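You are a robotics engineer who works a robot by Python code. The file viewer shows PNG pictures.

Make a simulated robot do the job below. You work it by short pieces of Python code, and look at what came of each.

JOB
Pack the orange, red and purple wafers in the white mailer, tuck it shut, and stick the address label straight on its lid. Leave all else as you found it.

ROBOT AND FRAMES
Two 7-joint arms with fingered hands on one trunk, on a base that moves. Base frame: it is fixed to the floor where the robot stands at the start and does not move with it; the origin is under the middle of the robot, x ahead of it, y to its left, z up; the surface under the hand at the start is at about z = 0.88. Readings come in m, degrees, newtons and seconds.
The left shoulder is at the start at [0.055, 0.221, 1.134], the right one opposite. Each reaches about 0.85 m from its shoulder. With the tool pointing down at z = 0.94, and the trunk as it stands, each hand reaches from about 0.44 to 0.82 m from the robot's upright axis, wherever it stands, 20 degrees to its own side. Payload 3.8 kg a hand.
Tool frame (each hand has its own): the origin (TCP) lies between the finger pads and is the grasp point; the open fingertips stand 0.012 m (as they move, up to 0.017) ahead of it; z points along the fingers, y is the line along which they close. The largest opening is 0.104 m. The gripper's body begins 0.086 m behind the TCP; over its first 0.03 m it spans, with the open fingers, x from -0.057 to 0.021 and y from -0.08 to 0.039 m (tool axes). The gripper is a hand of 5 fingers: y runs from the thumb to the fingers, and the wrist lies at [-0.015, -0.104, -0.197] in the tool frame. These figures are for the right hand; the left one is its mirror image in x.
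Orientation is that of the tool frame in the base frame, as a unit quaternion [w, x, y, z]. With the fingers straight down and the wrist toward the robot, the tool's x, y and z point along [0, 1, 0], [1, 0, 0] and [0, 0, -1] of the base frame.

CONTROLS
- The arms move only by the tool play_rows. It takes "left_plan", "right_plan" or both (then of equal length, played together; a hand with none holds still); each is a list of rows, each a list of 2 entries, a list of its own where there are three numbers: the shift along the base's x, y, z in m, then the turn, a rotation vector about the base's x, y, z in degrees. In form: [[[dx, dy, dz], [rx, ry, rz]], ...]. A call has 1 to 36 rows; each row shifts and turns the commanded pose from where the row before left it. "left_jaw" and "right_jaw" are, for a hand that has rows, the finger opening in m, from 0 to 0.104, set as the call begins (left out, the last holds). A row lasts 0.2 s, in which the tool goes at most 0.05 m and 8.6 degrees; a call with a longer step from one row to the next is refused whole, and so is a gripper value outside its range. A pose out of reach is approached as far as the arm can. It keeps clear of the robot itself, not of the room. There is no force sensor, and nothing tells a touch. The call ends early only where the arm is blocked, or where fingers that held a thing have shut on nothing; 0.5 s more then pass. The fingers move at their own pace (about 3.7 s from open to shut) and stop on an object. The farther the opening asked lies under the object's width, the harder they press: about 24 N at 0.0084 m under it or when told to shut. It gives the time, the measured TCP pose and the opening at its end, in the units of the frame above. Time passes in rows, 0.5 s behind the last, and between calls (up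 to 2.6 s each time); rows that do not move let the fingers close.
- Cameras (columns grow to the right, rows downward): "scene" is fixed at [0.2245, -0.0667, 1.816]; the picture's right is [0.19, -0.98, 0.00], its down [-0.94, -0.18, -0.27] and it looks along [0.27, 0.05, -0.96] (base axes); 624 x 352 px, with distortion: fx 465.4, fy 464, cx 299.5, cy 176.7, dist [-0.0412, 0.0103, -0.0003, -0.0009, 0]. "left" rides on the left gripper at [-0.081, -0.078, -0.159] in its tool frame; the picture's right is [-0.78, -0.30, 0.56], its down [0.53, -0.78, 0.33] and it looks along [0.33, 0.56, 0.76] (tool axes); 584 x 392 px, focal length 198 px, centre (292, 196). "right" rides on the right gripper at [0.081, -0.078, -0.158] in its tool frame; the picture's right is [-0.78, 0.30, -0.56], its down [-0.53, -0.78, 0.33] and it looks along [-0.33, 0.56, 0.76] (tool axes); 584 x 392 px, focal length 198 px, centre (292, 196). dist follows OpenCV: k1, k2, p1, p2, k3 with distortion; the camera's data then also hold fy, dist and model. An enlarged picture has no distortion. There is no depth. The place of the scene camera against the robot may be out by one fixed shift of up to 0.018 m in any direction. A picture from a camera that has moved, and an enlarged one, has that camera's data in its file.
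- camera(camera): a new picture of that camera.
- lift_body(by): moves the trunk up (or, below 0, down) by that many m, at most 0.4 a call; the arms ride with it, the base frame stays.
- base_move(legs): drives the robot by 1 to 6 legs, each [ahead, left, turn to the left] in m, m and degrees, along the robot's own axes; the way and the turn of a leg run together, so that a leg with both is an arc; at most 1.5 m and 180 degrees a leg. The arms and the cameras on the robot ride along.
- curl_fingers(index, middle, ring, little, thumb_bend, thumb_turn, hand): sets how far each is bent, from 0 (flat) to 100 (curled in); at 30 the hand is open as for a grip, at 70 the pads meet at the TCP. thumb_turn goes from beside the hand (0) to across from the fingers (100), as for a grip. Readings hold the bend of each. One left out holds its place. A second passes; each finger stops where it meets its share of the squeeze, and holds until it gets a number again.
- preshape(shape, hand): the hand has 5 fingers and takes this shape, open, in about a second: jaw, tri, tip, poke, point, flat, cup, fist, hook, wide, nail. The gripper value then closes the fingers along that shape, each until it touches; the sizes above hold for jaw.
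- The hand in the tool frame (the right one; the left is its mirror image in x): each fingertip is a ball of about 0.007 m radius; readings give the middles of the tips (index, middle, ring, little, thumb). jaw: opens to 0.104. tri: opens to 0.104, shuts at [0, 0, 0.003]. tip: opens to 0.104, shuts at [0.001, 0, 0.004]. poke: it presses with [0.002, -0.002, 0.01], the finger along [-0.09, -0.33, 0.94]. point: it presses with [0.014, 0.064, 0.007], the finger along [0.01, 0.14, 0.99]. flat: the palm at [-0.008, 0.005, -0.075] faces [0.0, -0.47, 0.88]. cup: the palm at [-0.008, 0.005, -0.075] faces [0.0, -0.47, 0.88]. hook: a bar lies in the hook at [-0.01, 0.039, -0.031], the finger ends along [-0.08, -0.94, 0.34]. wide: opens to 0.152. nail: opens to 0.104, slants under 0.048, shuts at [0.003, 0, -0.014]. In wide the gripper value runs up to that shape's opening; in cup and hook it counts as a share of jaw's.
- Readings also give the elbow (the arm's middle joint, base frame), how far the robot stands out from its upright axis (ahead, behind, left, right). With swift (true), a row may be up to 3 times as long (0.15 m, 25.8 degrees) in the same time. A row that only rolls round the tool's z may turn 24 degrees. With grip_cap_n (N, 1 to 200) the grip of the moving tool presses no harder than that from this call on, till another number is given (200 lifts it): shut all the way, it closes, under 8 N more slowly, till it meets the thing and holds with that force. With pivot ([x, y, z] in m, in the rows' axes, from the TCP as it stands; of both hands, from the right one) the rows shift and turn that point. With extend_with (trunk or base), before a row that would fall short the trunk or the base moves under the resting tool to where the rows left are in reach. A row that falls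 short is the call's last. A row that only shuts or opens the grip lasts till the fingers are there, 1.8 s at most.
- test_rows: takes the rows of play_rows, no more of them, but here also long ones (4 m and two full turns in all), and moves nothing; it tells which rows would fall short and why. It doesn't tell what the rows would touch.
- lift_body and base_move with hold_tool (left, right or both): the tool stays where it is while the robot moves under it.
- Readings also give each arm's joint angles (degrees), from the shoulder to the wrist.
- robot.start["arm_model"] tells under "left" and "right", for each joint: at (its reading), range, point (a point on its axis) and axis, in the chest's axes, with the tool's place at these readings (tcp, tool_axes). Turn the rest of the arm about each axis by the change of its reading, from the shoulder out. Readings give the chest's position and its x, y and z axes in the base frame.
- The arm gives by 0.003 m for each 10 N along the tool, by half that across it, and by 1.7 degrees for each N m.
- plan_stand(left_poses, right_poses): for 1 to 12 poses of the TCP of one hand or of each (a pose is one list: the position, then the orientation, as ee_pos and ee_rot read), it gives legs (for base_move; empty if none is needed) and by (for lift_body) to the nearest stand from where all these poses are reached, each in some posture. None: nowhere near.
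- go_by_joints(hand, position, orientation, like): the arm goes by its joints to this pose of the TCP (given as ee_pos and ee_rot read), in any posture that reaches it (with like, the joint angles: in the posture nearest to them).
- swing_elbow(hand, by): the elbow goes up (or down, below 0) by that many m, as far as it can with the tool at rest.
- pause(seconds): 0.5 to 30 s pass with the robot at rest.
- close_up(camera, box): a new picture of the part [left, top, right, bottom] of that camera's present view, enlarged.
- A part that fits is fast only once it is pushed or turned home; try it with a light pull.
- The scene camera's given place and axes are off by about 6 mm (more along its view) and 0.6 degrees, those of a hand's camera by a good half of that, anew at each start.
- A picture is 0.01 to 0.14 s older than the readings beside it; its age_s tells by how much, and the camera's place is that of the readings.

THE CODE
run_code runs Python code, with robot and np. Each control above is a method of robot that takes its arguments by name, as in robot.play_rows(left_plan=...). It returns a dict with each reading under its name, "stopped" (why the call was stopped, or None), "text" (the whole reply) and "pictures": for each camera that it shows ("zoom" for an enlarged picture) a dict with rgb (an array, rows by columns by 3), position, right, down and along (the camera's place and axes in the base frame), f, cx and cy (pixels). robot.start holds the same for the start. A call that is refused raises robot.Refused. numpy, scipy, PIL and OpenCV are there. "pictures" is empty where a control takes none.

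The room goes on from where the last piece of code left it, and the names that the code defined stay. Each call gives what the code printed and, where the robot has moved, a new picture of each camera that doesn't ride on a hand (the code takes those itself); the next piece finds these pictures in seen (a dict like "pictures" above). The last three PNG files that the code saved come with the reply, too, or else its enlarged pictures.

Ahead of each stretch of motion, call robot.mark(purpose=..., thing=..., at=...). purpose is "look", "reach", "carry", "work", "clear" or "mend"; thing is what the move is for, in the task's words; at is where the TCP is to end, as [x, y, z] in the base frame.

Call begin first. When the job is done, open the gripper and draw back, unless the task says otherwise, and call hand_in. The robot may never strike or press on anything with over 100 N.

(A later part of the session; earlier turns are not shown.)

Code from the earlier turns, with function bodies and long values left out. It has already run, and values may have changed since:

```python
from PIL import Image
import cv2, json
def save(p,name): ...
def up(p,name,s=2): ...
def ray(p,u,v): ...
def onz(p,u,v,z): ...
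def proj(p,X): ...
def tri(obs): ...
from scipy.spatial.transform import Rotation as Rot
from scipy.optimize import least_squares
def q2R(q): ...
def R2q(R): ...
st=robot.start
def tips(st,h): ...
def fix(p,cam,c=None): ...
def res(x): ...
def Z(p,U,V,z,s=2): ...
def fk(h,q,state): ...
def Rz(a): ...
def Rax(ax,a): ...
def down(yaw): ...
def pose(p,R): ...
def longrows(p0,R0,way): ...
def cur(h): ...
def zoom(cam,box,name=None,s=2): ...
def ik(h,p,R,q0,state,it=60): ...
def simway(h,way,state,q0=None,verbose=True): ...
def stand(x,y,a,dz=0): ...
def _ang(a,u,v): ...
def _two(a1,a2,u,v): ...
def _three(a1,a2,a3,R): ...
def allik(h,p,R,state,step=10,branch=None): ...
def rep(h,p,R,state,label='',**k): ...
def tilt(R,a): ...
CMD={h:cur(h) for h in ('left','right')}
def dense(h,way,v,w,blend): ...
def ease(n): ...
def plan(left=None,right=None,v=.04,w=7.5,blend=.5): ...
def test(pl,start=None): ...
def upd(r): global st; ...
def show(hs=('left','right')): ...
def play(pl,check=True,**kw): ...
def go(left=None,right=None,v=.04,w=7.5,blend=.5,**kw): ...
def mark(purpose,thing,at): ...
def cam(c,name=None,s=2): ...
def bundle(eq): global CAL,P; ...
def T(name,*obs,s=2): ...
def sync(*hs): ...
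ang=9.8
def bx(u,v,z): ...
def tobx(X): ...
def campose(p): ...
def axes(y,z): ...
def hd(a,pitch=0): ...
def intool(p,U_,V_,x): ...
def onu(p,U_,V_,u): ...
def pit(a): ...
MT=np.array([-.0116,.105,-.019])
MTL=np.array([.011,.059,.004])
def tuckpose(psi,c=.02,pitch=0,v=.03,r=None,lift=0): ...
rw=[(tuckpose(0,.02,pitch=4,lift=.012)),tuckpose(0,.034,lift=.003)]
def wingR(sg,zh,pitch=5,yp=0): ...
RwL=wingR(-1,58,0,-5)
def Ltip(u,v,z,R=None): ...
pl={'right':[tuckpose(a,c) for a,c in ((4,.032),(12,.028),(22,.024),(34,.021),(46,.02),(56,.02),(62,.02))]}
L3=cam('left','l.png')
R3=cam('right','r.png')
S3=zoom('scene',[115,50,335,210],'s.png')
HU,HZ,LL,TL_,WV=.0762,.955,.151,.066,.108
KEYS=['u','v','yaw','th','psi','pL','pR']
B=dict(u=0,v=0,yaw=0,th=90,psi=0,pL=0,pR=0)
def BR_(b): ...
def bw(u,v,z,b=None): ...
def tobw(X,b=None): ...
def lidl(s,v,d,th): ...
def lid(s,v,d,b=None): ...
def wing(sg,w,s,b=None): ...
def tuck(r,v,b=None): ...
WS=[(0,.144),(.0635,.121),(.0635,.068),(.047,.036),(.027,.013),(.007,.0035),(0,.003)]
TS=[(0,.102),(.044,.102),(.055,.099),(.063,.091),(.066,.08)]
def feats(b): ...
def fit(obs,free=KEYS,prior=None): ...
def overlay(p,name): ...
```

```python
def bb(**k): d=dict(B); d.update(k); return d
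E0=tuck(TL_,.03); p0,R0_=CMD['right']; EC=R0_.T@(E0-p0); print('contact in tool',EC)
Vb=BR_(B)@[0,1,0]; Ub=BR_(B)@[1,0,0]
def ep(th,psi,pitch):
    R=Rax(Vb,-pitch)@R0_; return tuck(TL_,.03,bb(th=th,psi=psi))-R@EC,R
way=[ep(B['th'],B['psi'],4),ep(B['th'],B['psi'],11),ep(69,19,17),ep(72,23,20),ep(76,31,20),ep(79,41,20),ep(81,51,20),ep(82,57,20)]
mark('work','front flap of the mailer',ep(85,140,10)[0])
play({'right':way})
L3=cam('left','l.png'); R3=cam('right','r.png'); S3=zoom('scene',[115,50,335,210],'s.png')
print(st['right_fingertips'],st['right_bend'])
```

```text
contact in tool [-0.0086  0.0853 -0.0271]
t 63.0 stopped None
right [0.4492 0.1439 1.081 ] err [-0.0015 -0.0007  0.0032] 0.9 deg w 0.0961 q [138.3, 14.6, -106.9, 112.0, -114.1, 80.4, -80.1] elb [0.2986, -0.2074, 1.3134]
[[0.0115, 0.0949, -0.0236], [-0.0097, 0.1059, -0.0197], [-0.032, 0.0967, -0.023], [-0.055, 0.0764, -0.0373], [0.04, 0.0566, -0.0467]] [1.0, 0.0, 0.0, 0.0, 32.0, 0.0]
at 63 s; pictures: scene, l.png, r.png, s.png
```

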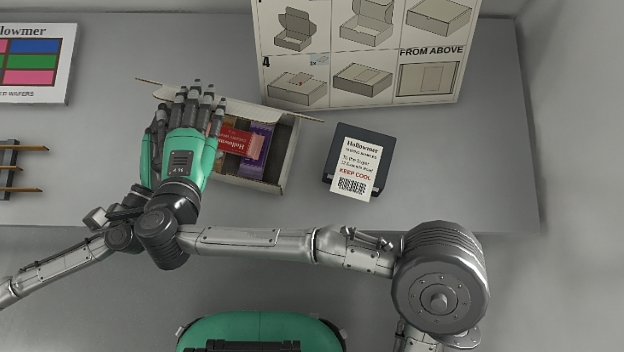

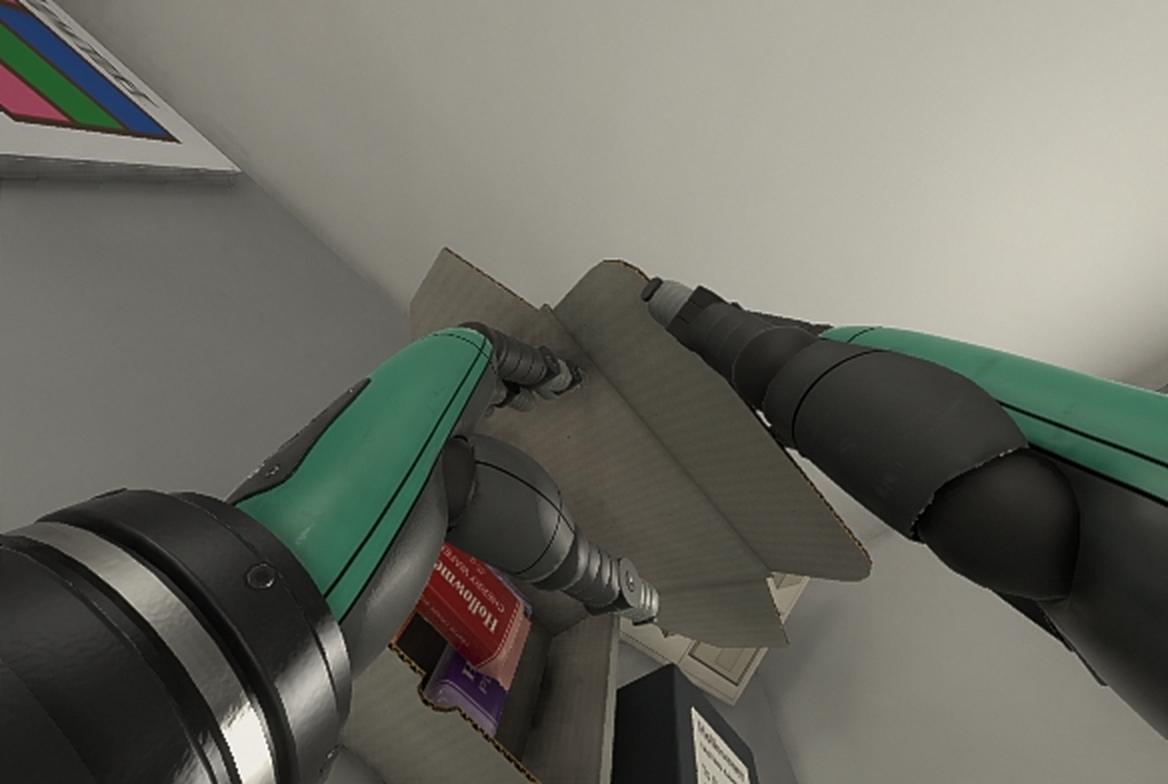

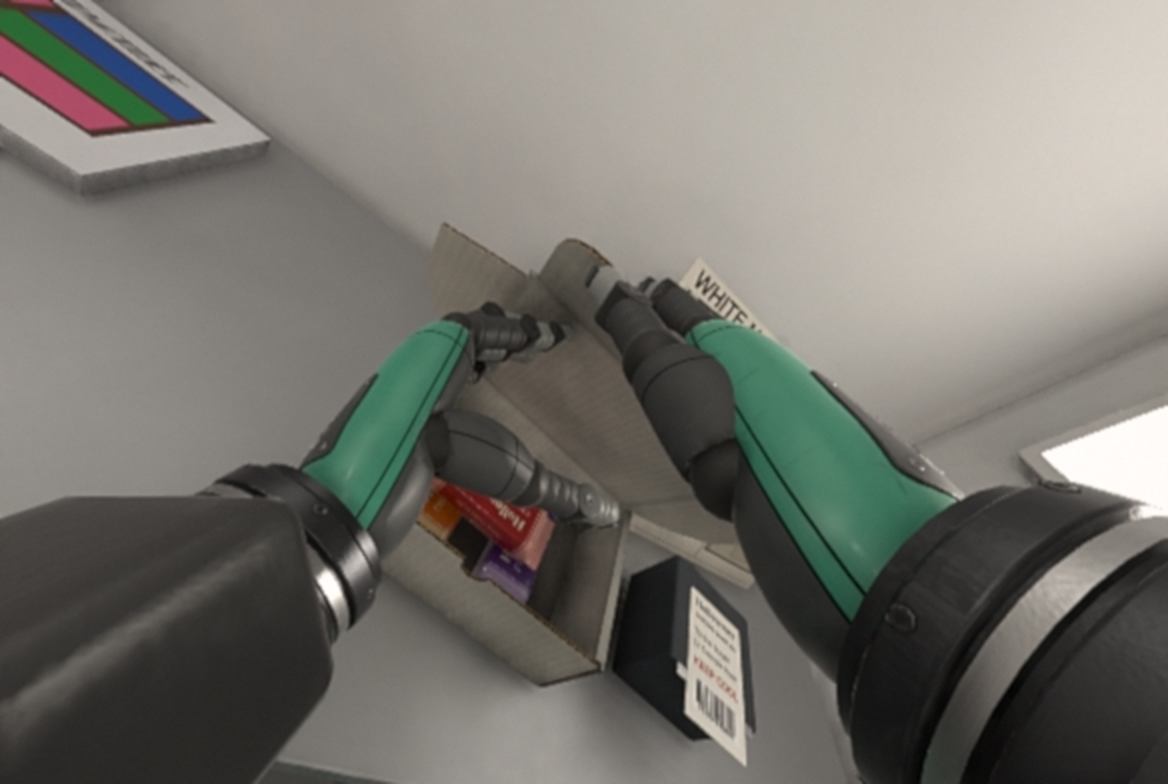

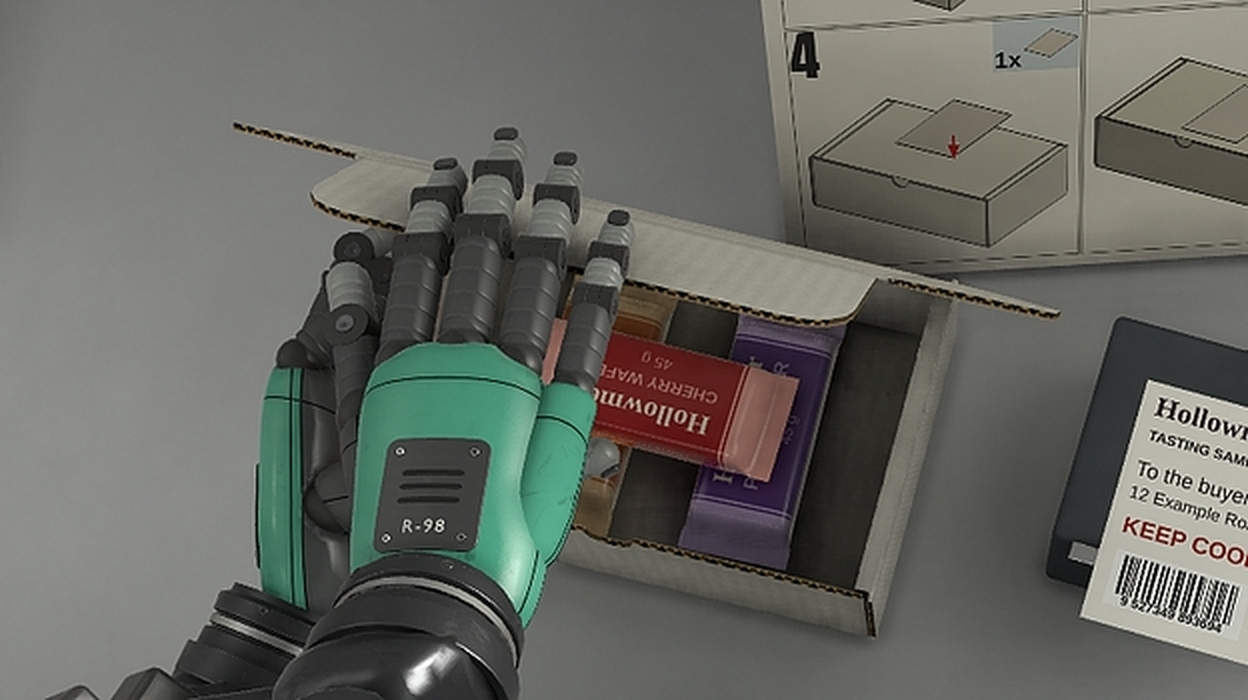

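```python
fit([(S3,'FR',870,595),(S3,'FRb',876,636),(S3,'wL',233,124),(S3,'wR',1061,315),(S3,'lidL',357,150),(S3,'lidR',893,278),(S3,'tL-tR',700,294),(S3,'FL-FR',700,558),
     (L3,'wL',446,249),(L3,'lidL',545,304),(L3,'wR',786,647),(L3,'tL-tR',820,487),(R3,'wL',445,224),(R3,'FR',604,671),(R3,'FRb',541,686),(R3,'BR',632,511)])
overlay(R3,'r.png'); overlay(L3,'l.png')
print([tobw(t) for t in tips(st,'right')],tobw(tuck(TL_,.03)))
print(T('FR',(S3,870,595),(R3,604,671)),T('FRb',(S3,876,636),(R3,541,686)))
print('card corner in box frame',tobw([.6125,.0773,.883]))
```

```text
{'u': 0.0379, 'v': -0.0037, 'yaw': -13.1, 'th': 65.6, 'psi': 16.2, 'pL': 0.3, 'pR': 0.9} res mm [1.1 0.8 1.2 2.5 0.7 1.8 0.8 1.3 0.6 1.8 1.7 2.4 1.5 1.2 1.6 1.4]
[array([-0.0049,  0.0523,  1.1353]), array([0.011 , 0.0341, 1.1369]), array([0.0063, 0.0103, 1.1382]), array([-0.0124, -0.0169,  1.146 ]), array([-0.054 ,  0.0712,  1.1418])] [-0.029   0.03    1.1427]
FR [0.4444 0.0045 0.9572] [0.0005 0.0005]
FRb [0.445  0.0046 0.8841] [0.0009 0.0009]
[0.4444 0.0045 0.9572] [0.445  0.0046 0.8841]
card corner in box frame [ 0.0863 -0.0368  0.883 ]
at 63 s; pictures: r.png, l.png
```

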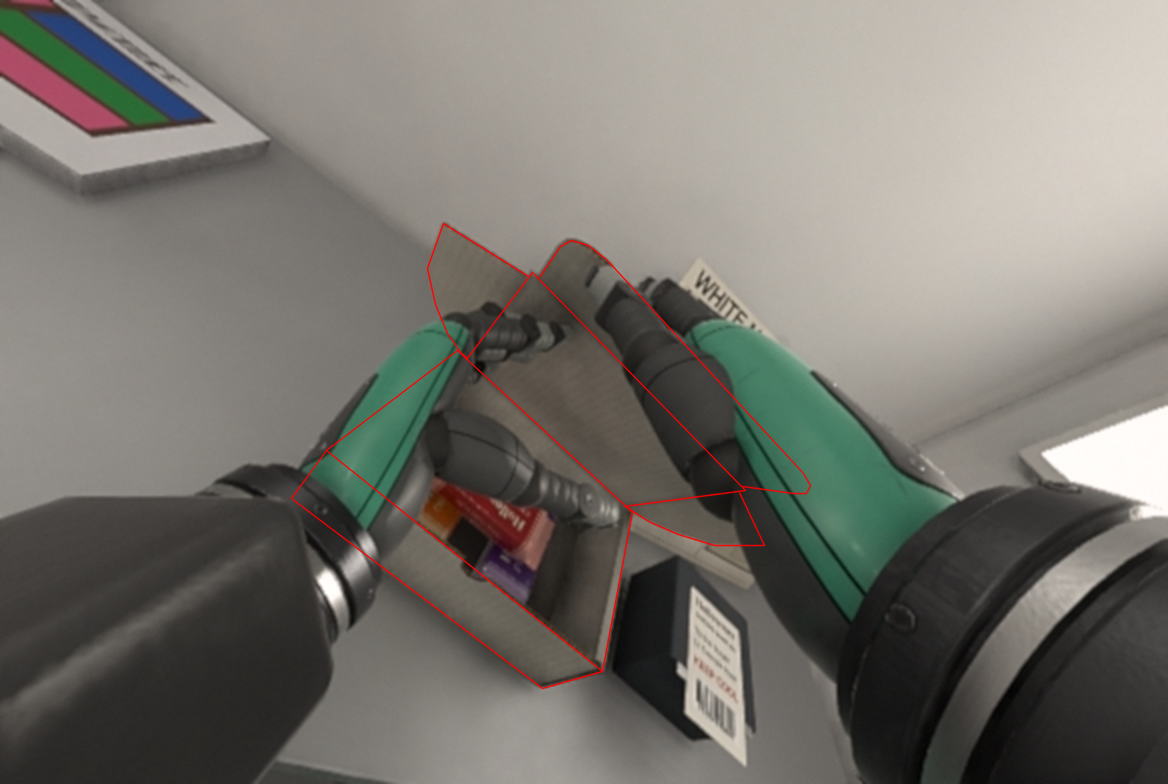

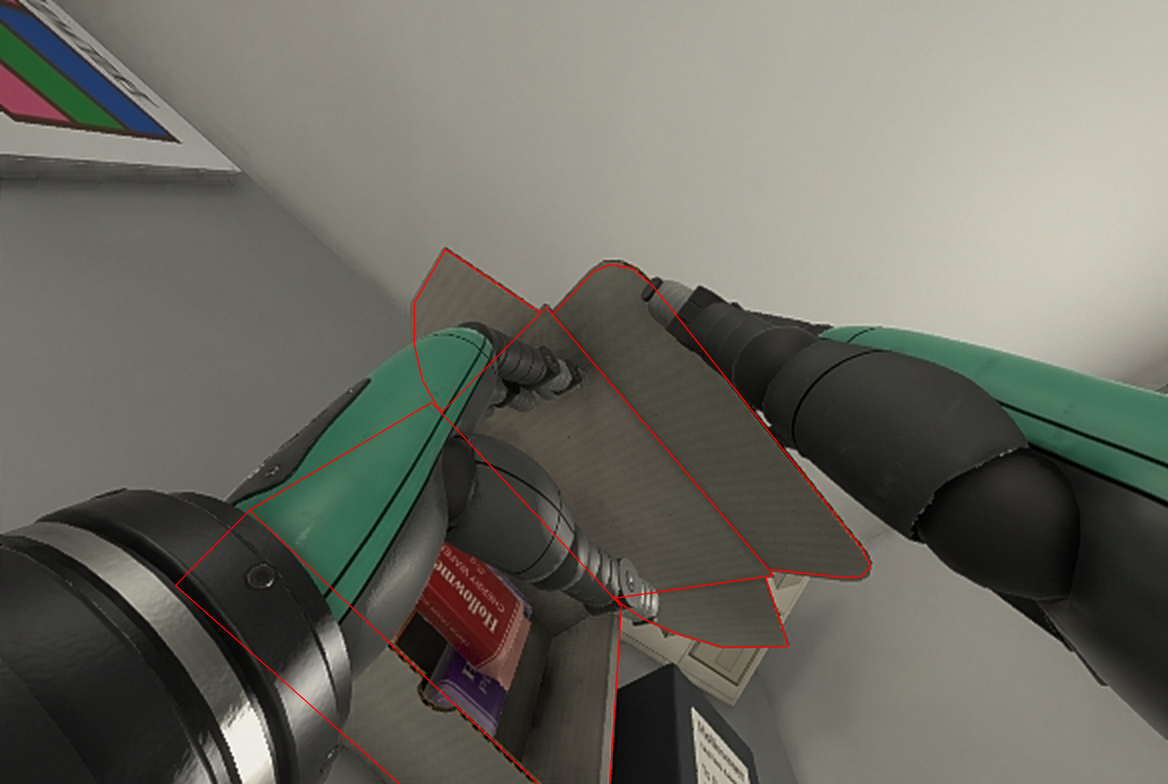

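```python
a=zoom('left',[280,110,460,290],'l.png'); b=zoom('right',[250,90,400,240],'r.png'); c=zoom('scene',[160,70,240,130],'s.png')
for p in (a,b):
    t,Rt=campose(p); h=p['cam']; print(h,Rz(-ang)@(t-CMD[h][0]),Rz(-ang)@np.degrees(Rot.from_matrix(Rt@CMD[h][1].T).as_rotvec()))
    t,Rt=cur(h); print(h,Rz(-ang)@(t-CMD[h][0]),Rz(-ang)@np.degrees(Rot.from_matrix(Rt@CMD[h][1].T).as_rotvec()))
print(st['left_fingertips'],st['left_bend'])
for t in tips(st,'left')[:3]:
    l=tobw(t); th=np.radians(B['th']); print('left tip dist from lid',-(l[0]-HU)*np.sin(th)-(l[2]-HZ)*np.cos(th))
```

```text
left [-0.0002  0.0022  0.0027] [-0.201  -0.181  -0.0615]
left [-0.0003  0.0012  0.0017] [-0.3231 -0.15   -0.1193]
right [-0.0017 -0.0006  0.0058] [ 0.3586 -0.8882  0.2061]
right [-0.0016 -0.0004  0.0032] [ 0.3497 -0.7986  0.0221]
[[-0.0061, 0.0534, 0.0038], [0.0112, 0.0597, 0.0033], [0.0281, 0.0599, 0.0004], [0.0425, 0.0568, -0.0187], [-0.0003, -0.0589, 0.0025]] [32.0, 30.0, 30.0, 30.0, 33.0, 97.0]
left tip dist from lid 0.01190963488330632
left tip dist from lid 0.014047582860595015
left tip dist from lid 0.021727403217954584
at 63 s; pictures: l.png, r.png, s.png
```

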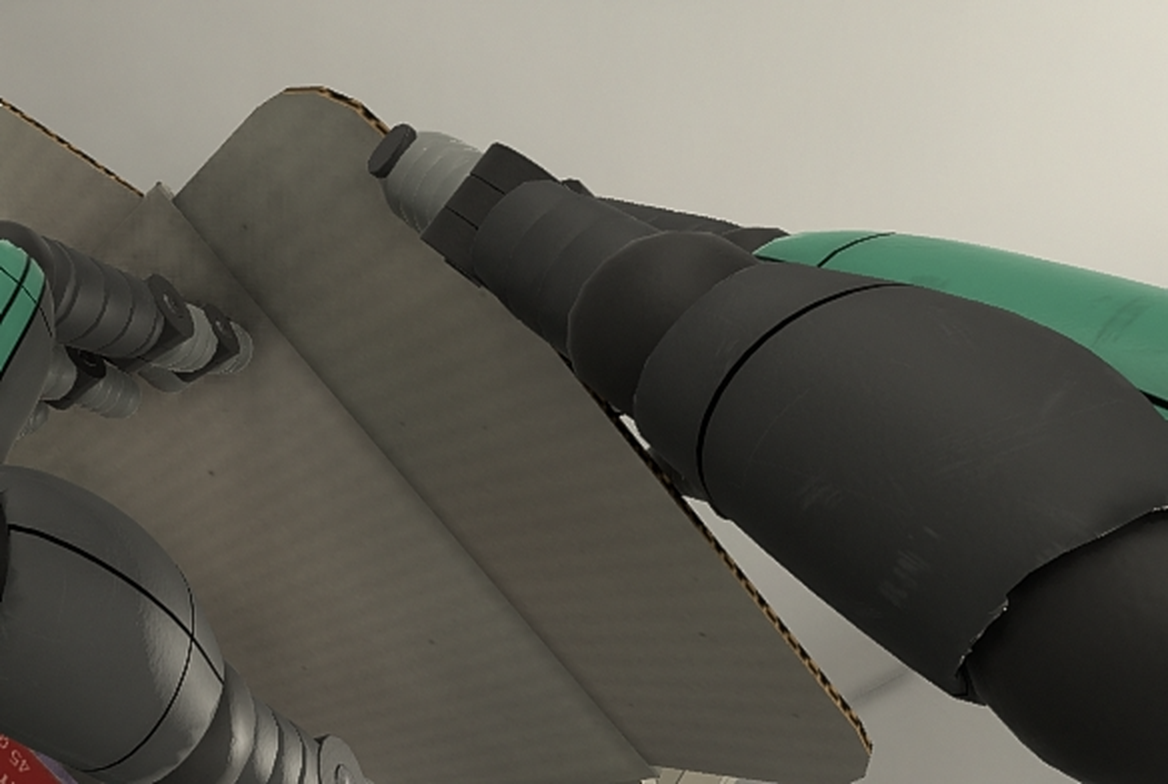

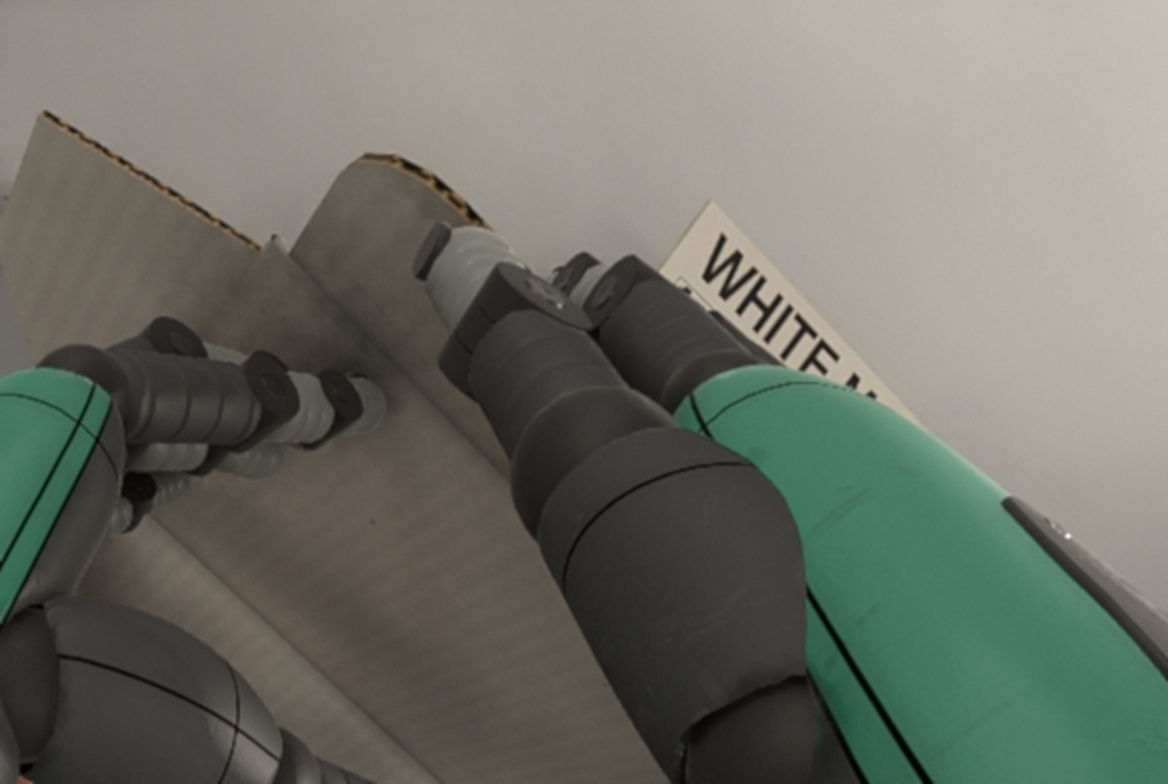

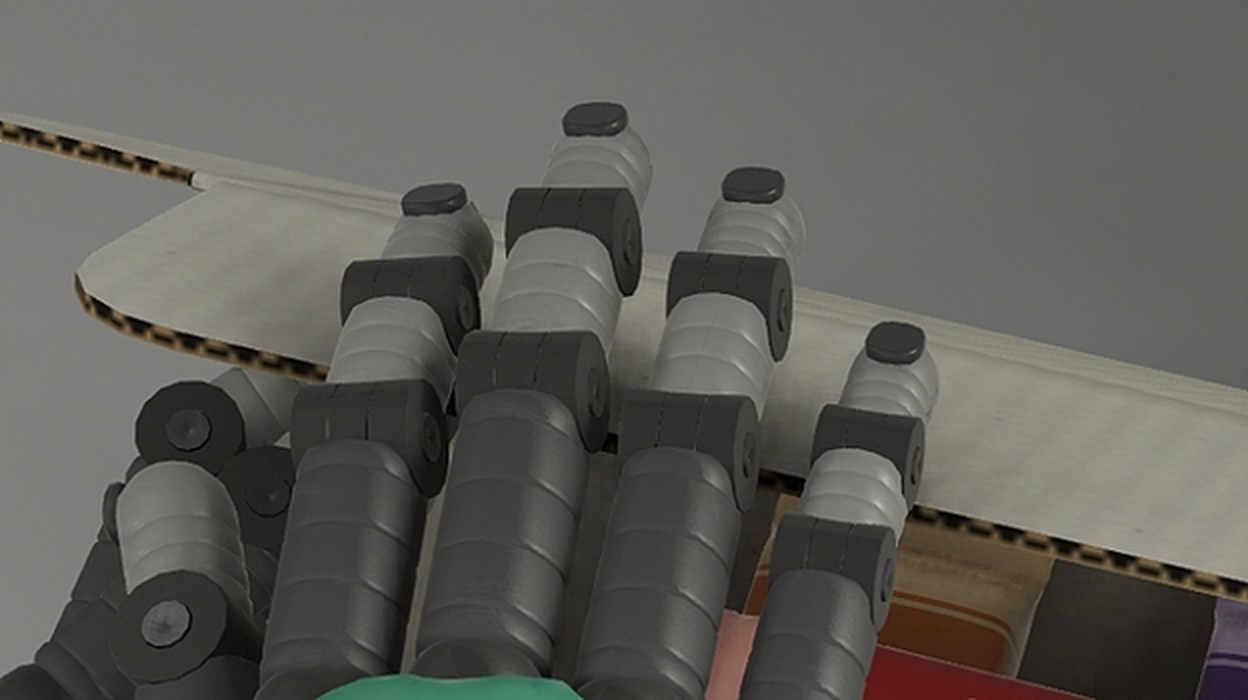

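```python
Vb=BR_(B)@[0,1,0]; Ub=BR_(B)@[1,0,0]
E0=tuck(TL_,.03); p0,R0_=CMD['right']; EC=R0_.T@(E0-p0); print('contact in tool',EC)
def ep(th,psi,dp):
    R=Rax(Vb,-dp)@R0_; return tuck(TL_,.03,bb(th=th,psi=psi))-R@EC,R
def Lt(u,v,z,R=None):
    R=RwL if R is None else R
    return bw(u,v,z)-R@MTL,R
pl=plan(left=[Lt(0,.085,1.05),Lt(.0,.2,1.045),Lt(.04,.22,1.045)],right=[ep(70,12,2),ep(77,12,7),ep(83,16,10)],blend=.4)
play(pl)
L3=cam('left','l.png'); R3=cam('right','r.png'); S3=zoom('scene',[115,40,335,200],'s.png')
```

```text
contact in tool [-0.0066  0.0695 -0.0438]
t 65.6 stopped None
left [0.5353 0.3011 1.0515] err [0.0015 0.0016 0.0007] 0.4 deg w 0.0982 q [48.5, 70.3, -51.9, 114.2, 141.9, 18.5, 16.2] elb [0.0279, 0.5108, 1.0524]
right [0.5223 0.1419 1.0943] err [-0.0013  0.0015  0.0013] 0.2 deg w 0.0961 q [137.7, 13.4, -113.4, 105.1, -124.8, 75.5, -81.9] elb [0.2988, -0.2033, 1.3088]
at 66 s; pictures: scene, l.png, r.png, s.png
```

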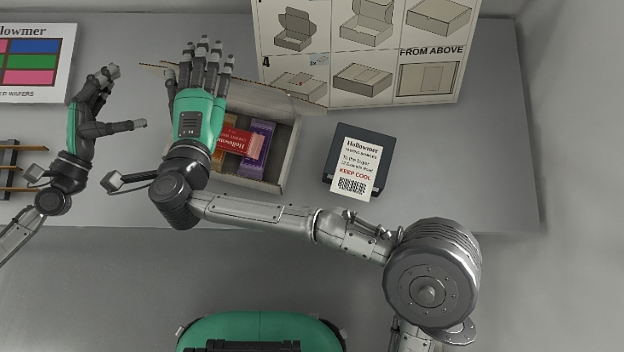

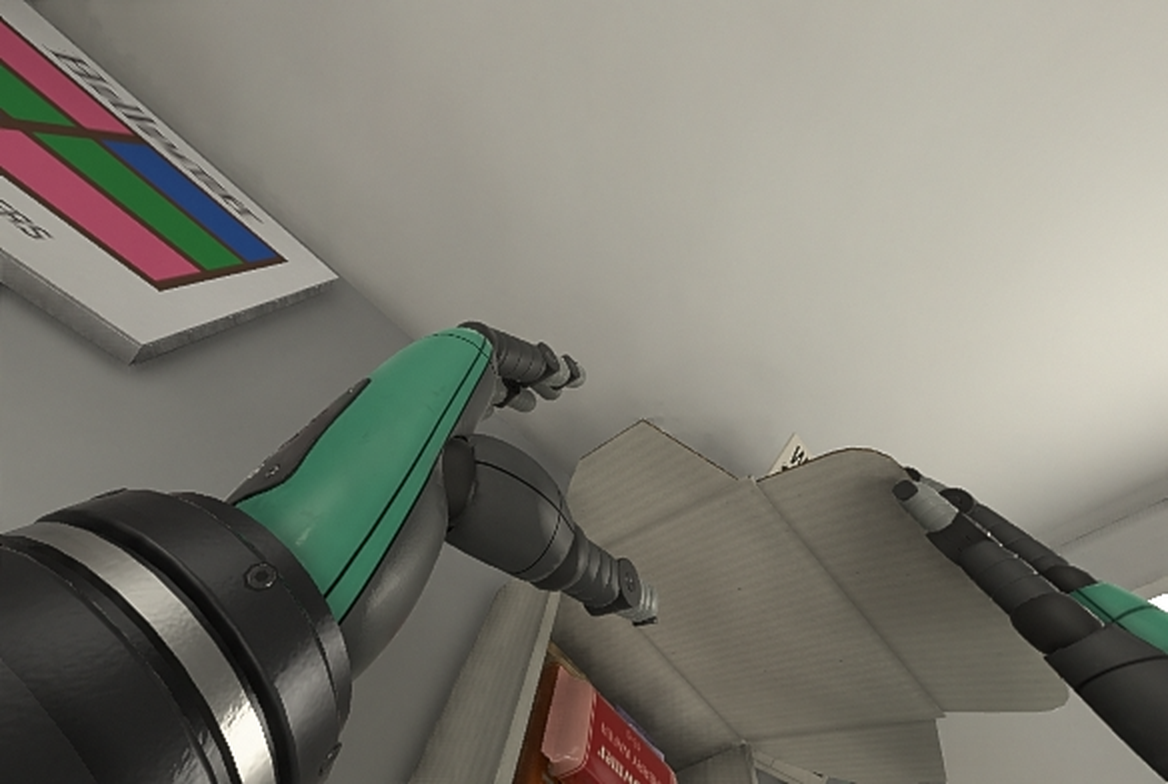

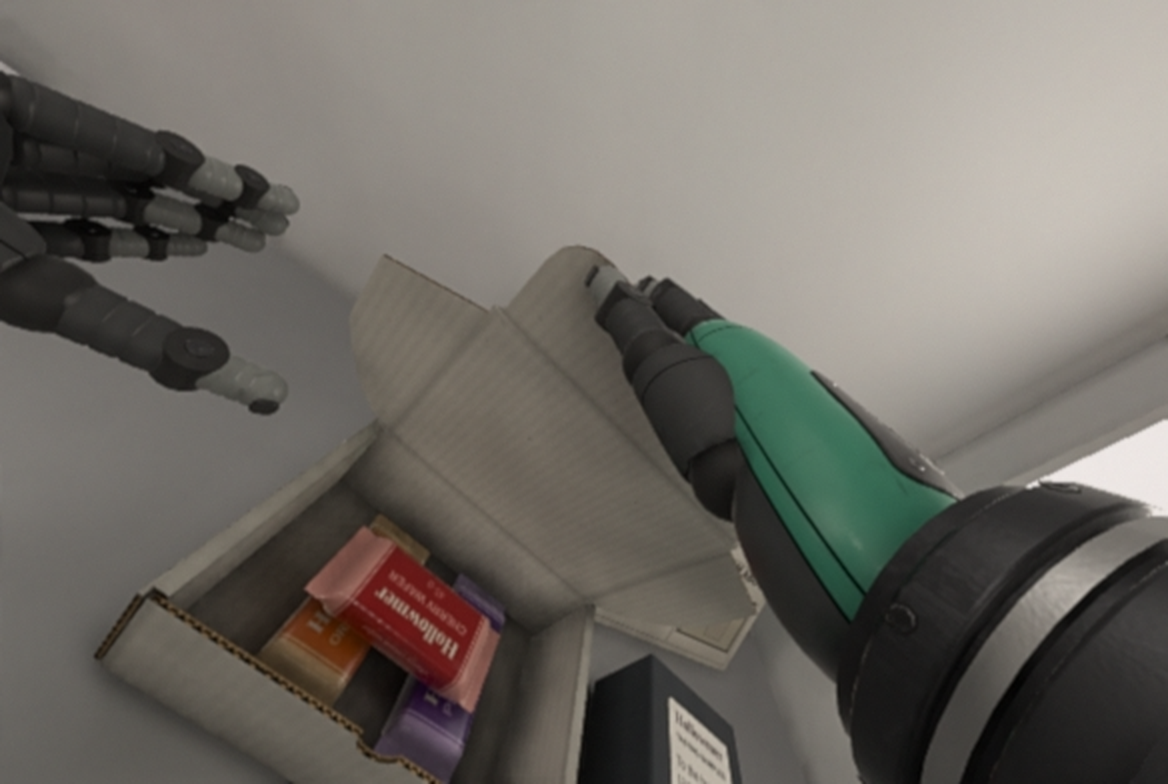

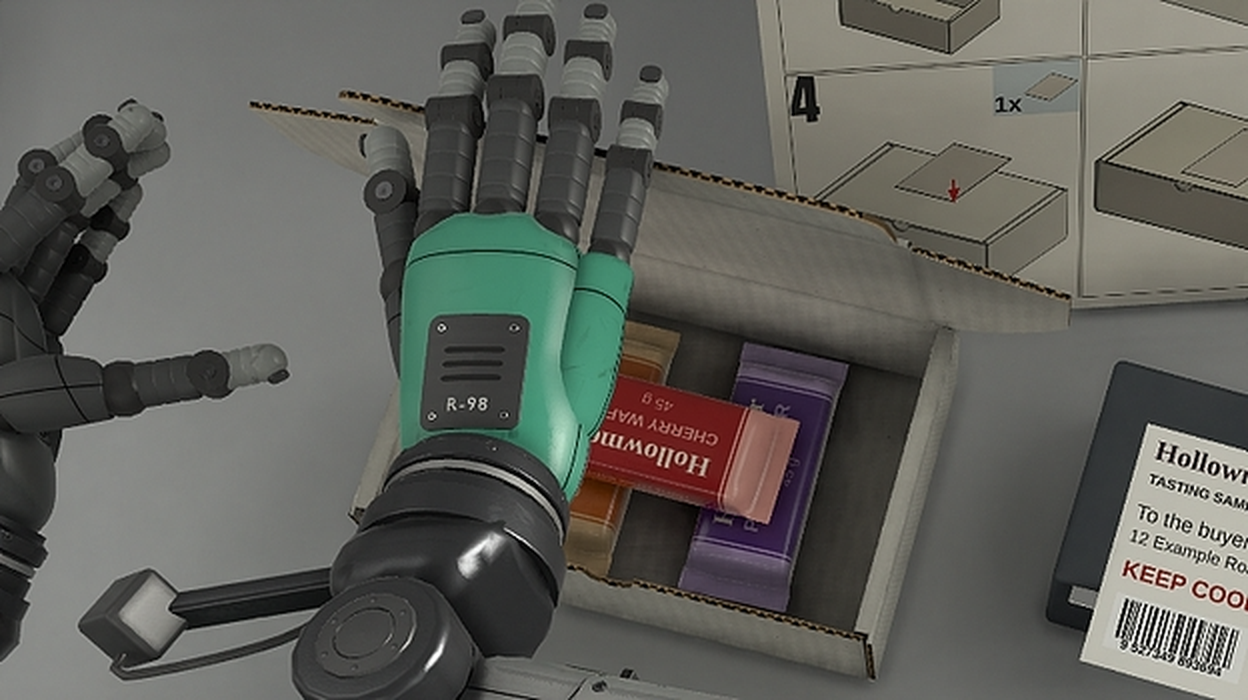

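```python
fit([(S3,'FR',868,636),(S3,'FRb',873,678),(S3,'wL',250,103),(S3,'wR',1071,297),(S3,'lidR',908,241),(S3,'tL-tR',740,185),(S3,'FL-FR',700,598),(S3,'FL',351,512),
     (L3,'wL',644,420),(L3,'lidL',751,477),(L3,'lidR',945,716),(L3,'tL-tR',893,461),(R3,'wL',386,256),(R3,'FL',139,594),(R3,'FLb',95,657),(R3,'BR',596,604),(R3,'lidL',497,306),(R3,'tL-tR',600,252)])
overlay(R3,'r.png')
print([tobw(t) for t in tips(st,'right')],tobw(tuck(TL_,.03)))
print('card corner in box frame',tobw([.6125,.0773,.883]))
t,Rt=cur('right'); print('contact in tool',Rt.T@(tuck(TL_,.03)-t))
```

```text
{'u': 0.0381, 'v': -0.0037, 'yaw': -13.1, 'th': 77.6, 'psi': 8.2, 'pL': -0.6, 'pR': 1.0} res mm [2.4 1.8 0.9 0.6 0.5 0.4 0.  0.3 1.9 2.2 1.4 0.  2.3 1.9 0.6 1.3 1.3 1.3]
[array([0.0581, 0.0562, 1.1608]), array([0.0736, 0.037 , 1.1642]), array([0.0687, 0.0132, 1.165 ]), array([ 0.049 , -0.014 ,  1.1699]), array([0.0086, 0.074 , 1.1581])] [0.0204 0.03   1.1642]
card corner in box frame [ 0.0861 -0.0369  0.883 ]
contact in tool [-0.0059  0.0595 -0.0464]
at 66 s; pictures: r.png
```

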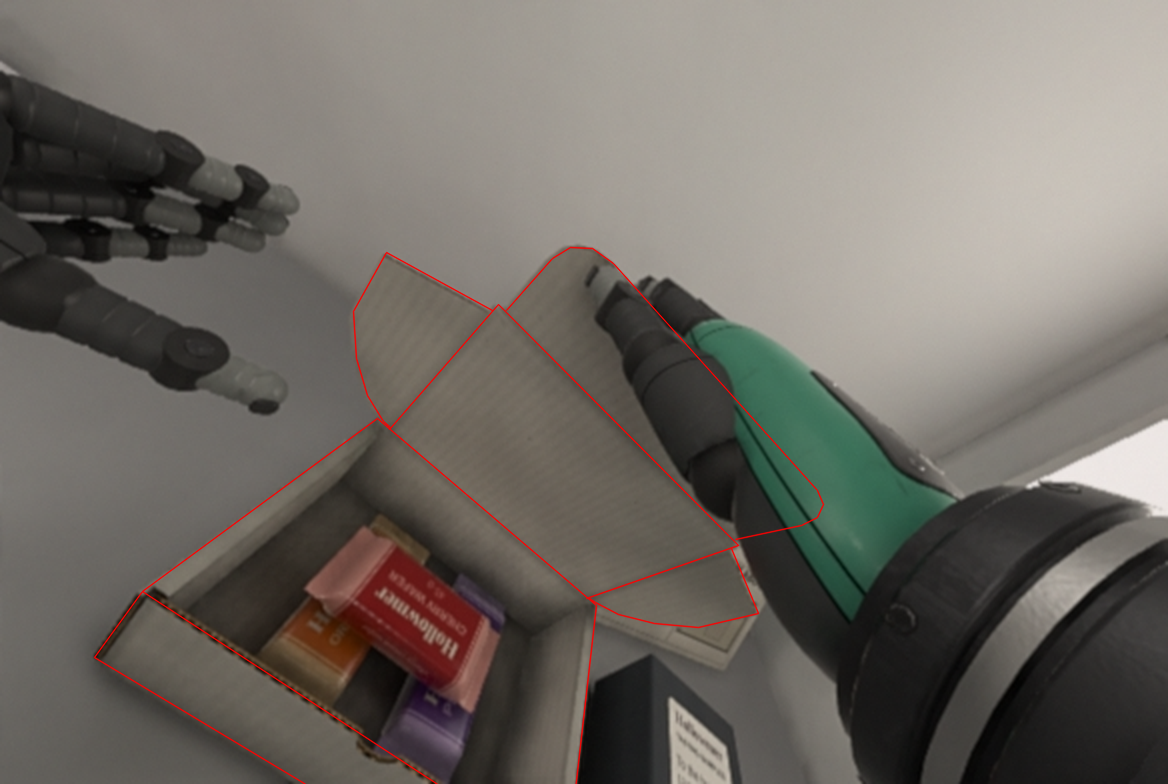

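```python
Vb=BR_(B)@[0,1,0]; Ub=BR_(B)@[1,0,0]
E0=tuck(TL_,.03); p0,R0_=CMD['right']; EC=R0_.T@(E0-p0)
play({'right':[ep(79,17,1),ep(80,27,3),ep(80,37,5),ep(80,47,7),ep(80,57,9),ep(80,66,11),ep(80,72,12)]})
L3=cam('left','l.png'); R3=cam('right','r.png'); S3=zoom('scene',[115,40,335,200],'s.png')
```

```text
t 67.5 stopped None
right [0.5031 0.1412 1.0387] err [-0.0002 -0.0003  0.001 ] 0.2 deg w 0.0961 q [134.3, 6.5, -121.3, 112.9, -141.1, 85.8, -64.3] elb [0.308, -0.1654, 1.2932]
at 68 s; pictures: scene, l.png, r.png, s.png
```

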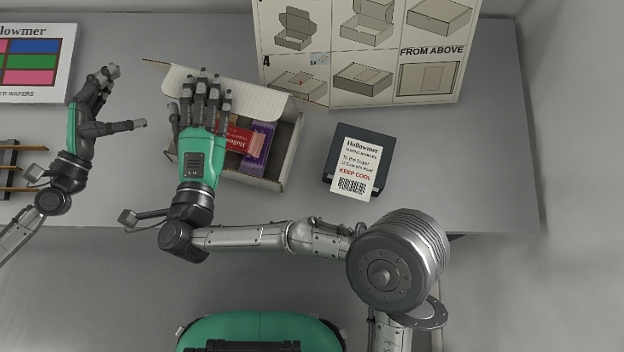

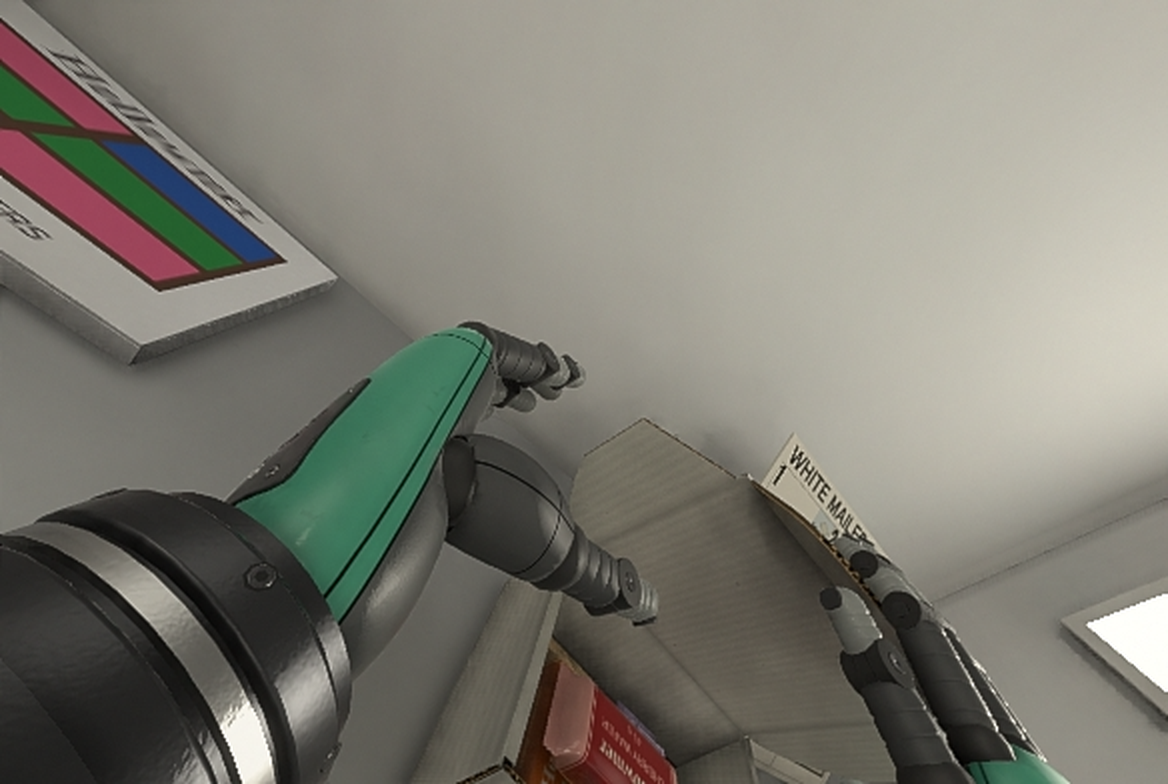

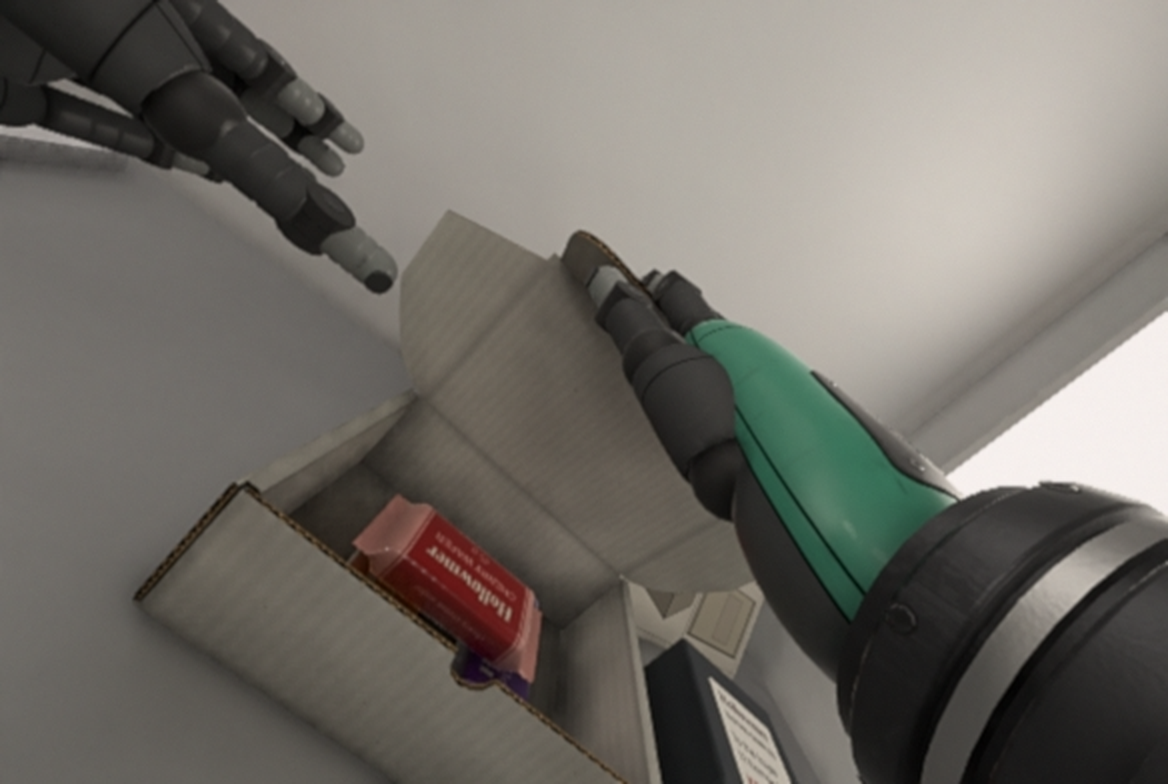

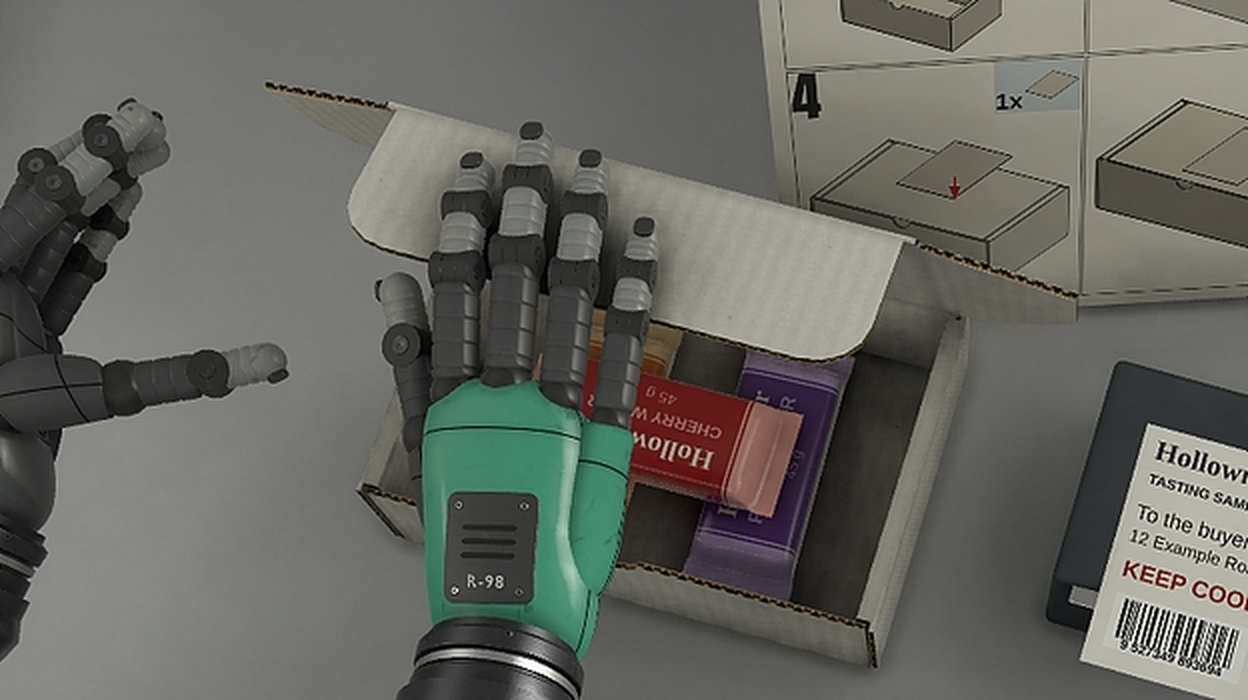

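```python
B['psi']=70
fit([(S3,'FR',871,622),(S3,'FRb',876,667),(S3,'wL',265,84),(S3,'wR',1079,297),(S3,'lidR',917,240),(S3,'lidL',390,102),(S3,'tL-tR',740,343),(S3,'FL-FR',700,582),(S3,'FL',359,486),
     (L3,'wL',645,419),(L3,'lidL',747,474),(R3,'wL',449,210),(R3,'FL',235,483),(R3,'FLb',134,598),(R3,'BR',627,578),(R3,'lidL',556,254),(R3,'tL-tR',610,252)])
overlay(R3,'r.png')
print([tobw(t) for t in tips(st,'right')],tobw(tuck(TL_,.03)),tobw(tuck(0,.03)))
print('card corner in box frame',tobw([.6125,.0773,.883]))
t,Rt=cur('right'); print('contact in tool',Rt.T@(tuck(TL_,.03)-t))
print([tobw(t) for t in tips(st,'left')])
```

```text
{'u': 0.0461, 'v': -0.0071, 'yaw': -14.7, 'th': 76.1, 'psi': 64.2, 'pL': -0.3, 'pR': 0.6} res mm [2.9 1.1 0.6 0.9 0.9 0.8 0.1 0.4 0.8 1.8 2.5 2.  1.1 1.5 5.9 1.6 0.1]
[array([0.013 , 0.0555, 1.1195]), array([0.0287, 0.037 , 1.124 ]), array([0.0243, 0.013 , 1.1236]), array([ 0.0048, -0.0146,  1.1242]), array([-0.0346,  0.0724,  1.1047])] [-0.0248  0.03    1.1151] [0.0398 0.03   1.1016]
card corner in box frame [ 0.0785 -0.0332  0.883 ]
contact in tool [-0.0046  0.0601 -0.049 ]
[array([0.0229, 0.2211, 1.0636]), array([0.0256, 0.2243, 1.0455]), array([0.0247, 0.2274, 1.0287]), array([0.0096, 0.2391, 1.014 ]), array([-0.0571,  0.1385,  1.0469])]
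at 68 s; pictures: r.png
```

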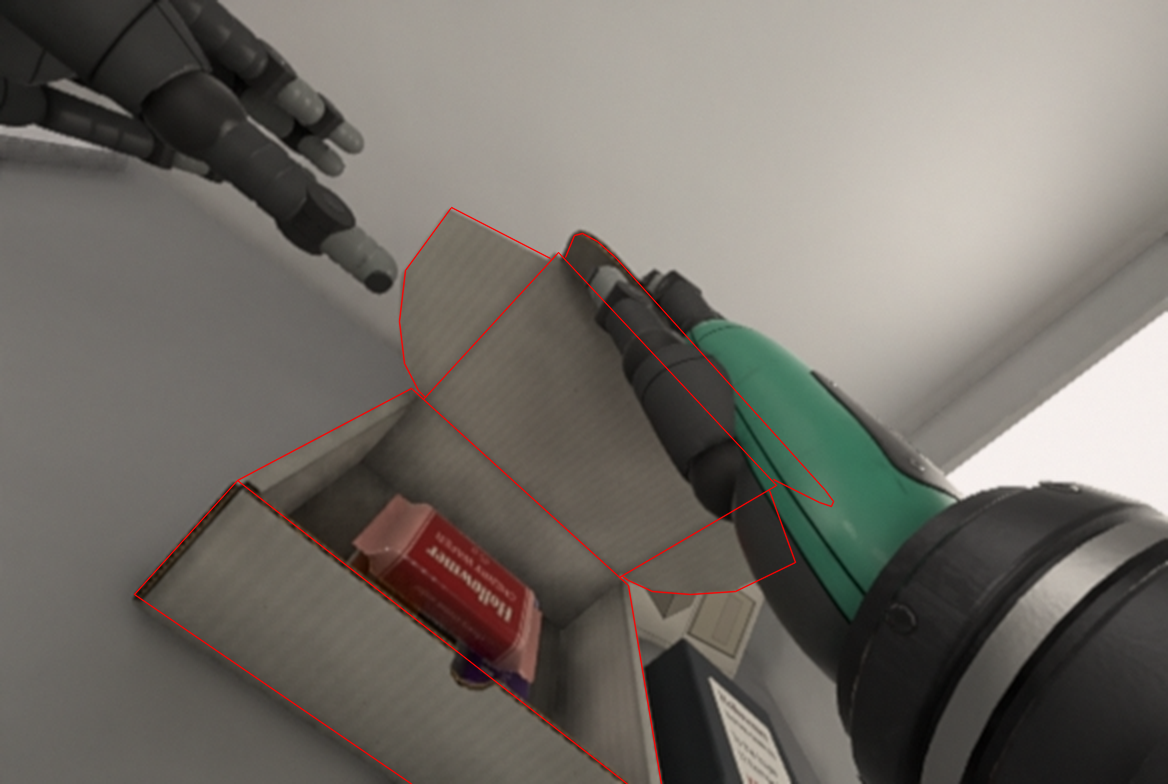

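```python
Vb=BR_(B)@[0,1,0]; Ub=BR_(B)@[1,0,0]
def Rt_(u,v,z,pitch,yaw=0):
    R=Rz(yaw)@pit(pitch); return bw(u,v,z)-R@MT,R
go(right=[Rt_(.027,.035,1.148,38,-2),Rt_(.010,.015,1.15,25,-8)],blend=.3)
L3=cam('left','l.png'); R3=cam('right','r.png'); S3=zoom('scene',[115,40,335,200],'s.png')
```

```text
t 69.4 stopped None
right [0.46   0.1394 1.0901] err [-0.0009 -0.0006  0.0017] 0.3 deg w 0.0002 q [137.6, 12.9, -107.0, 111.3, -117.6, 86.3, -71.9] elb [0.2979, -0.1952, 1.309]
at 69 s; pictures: scene, l.png, r.png, s.png
```

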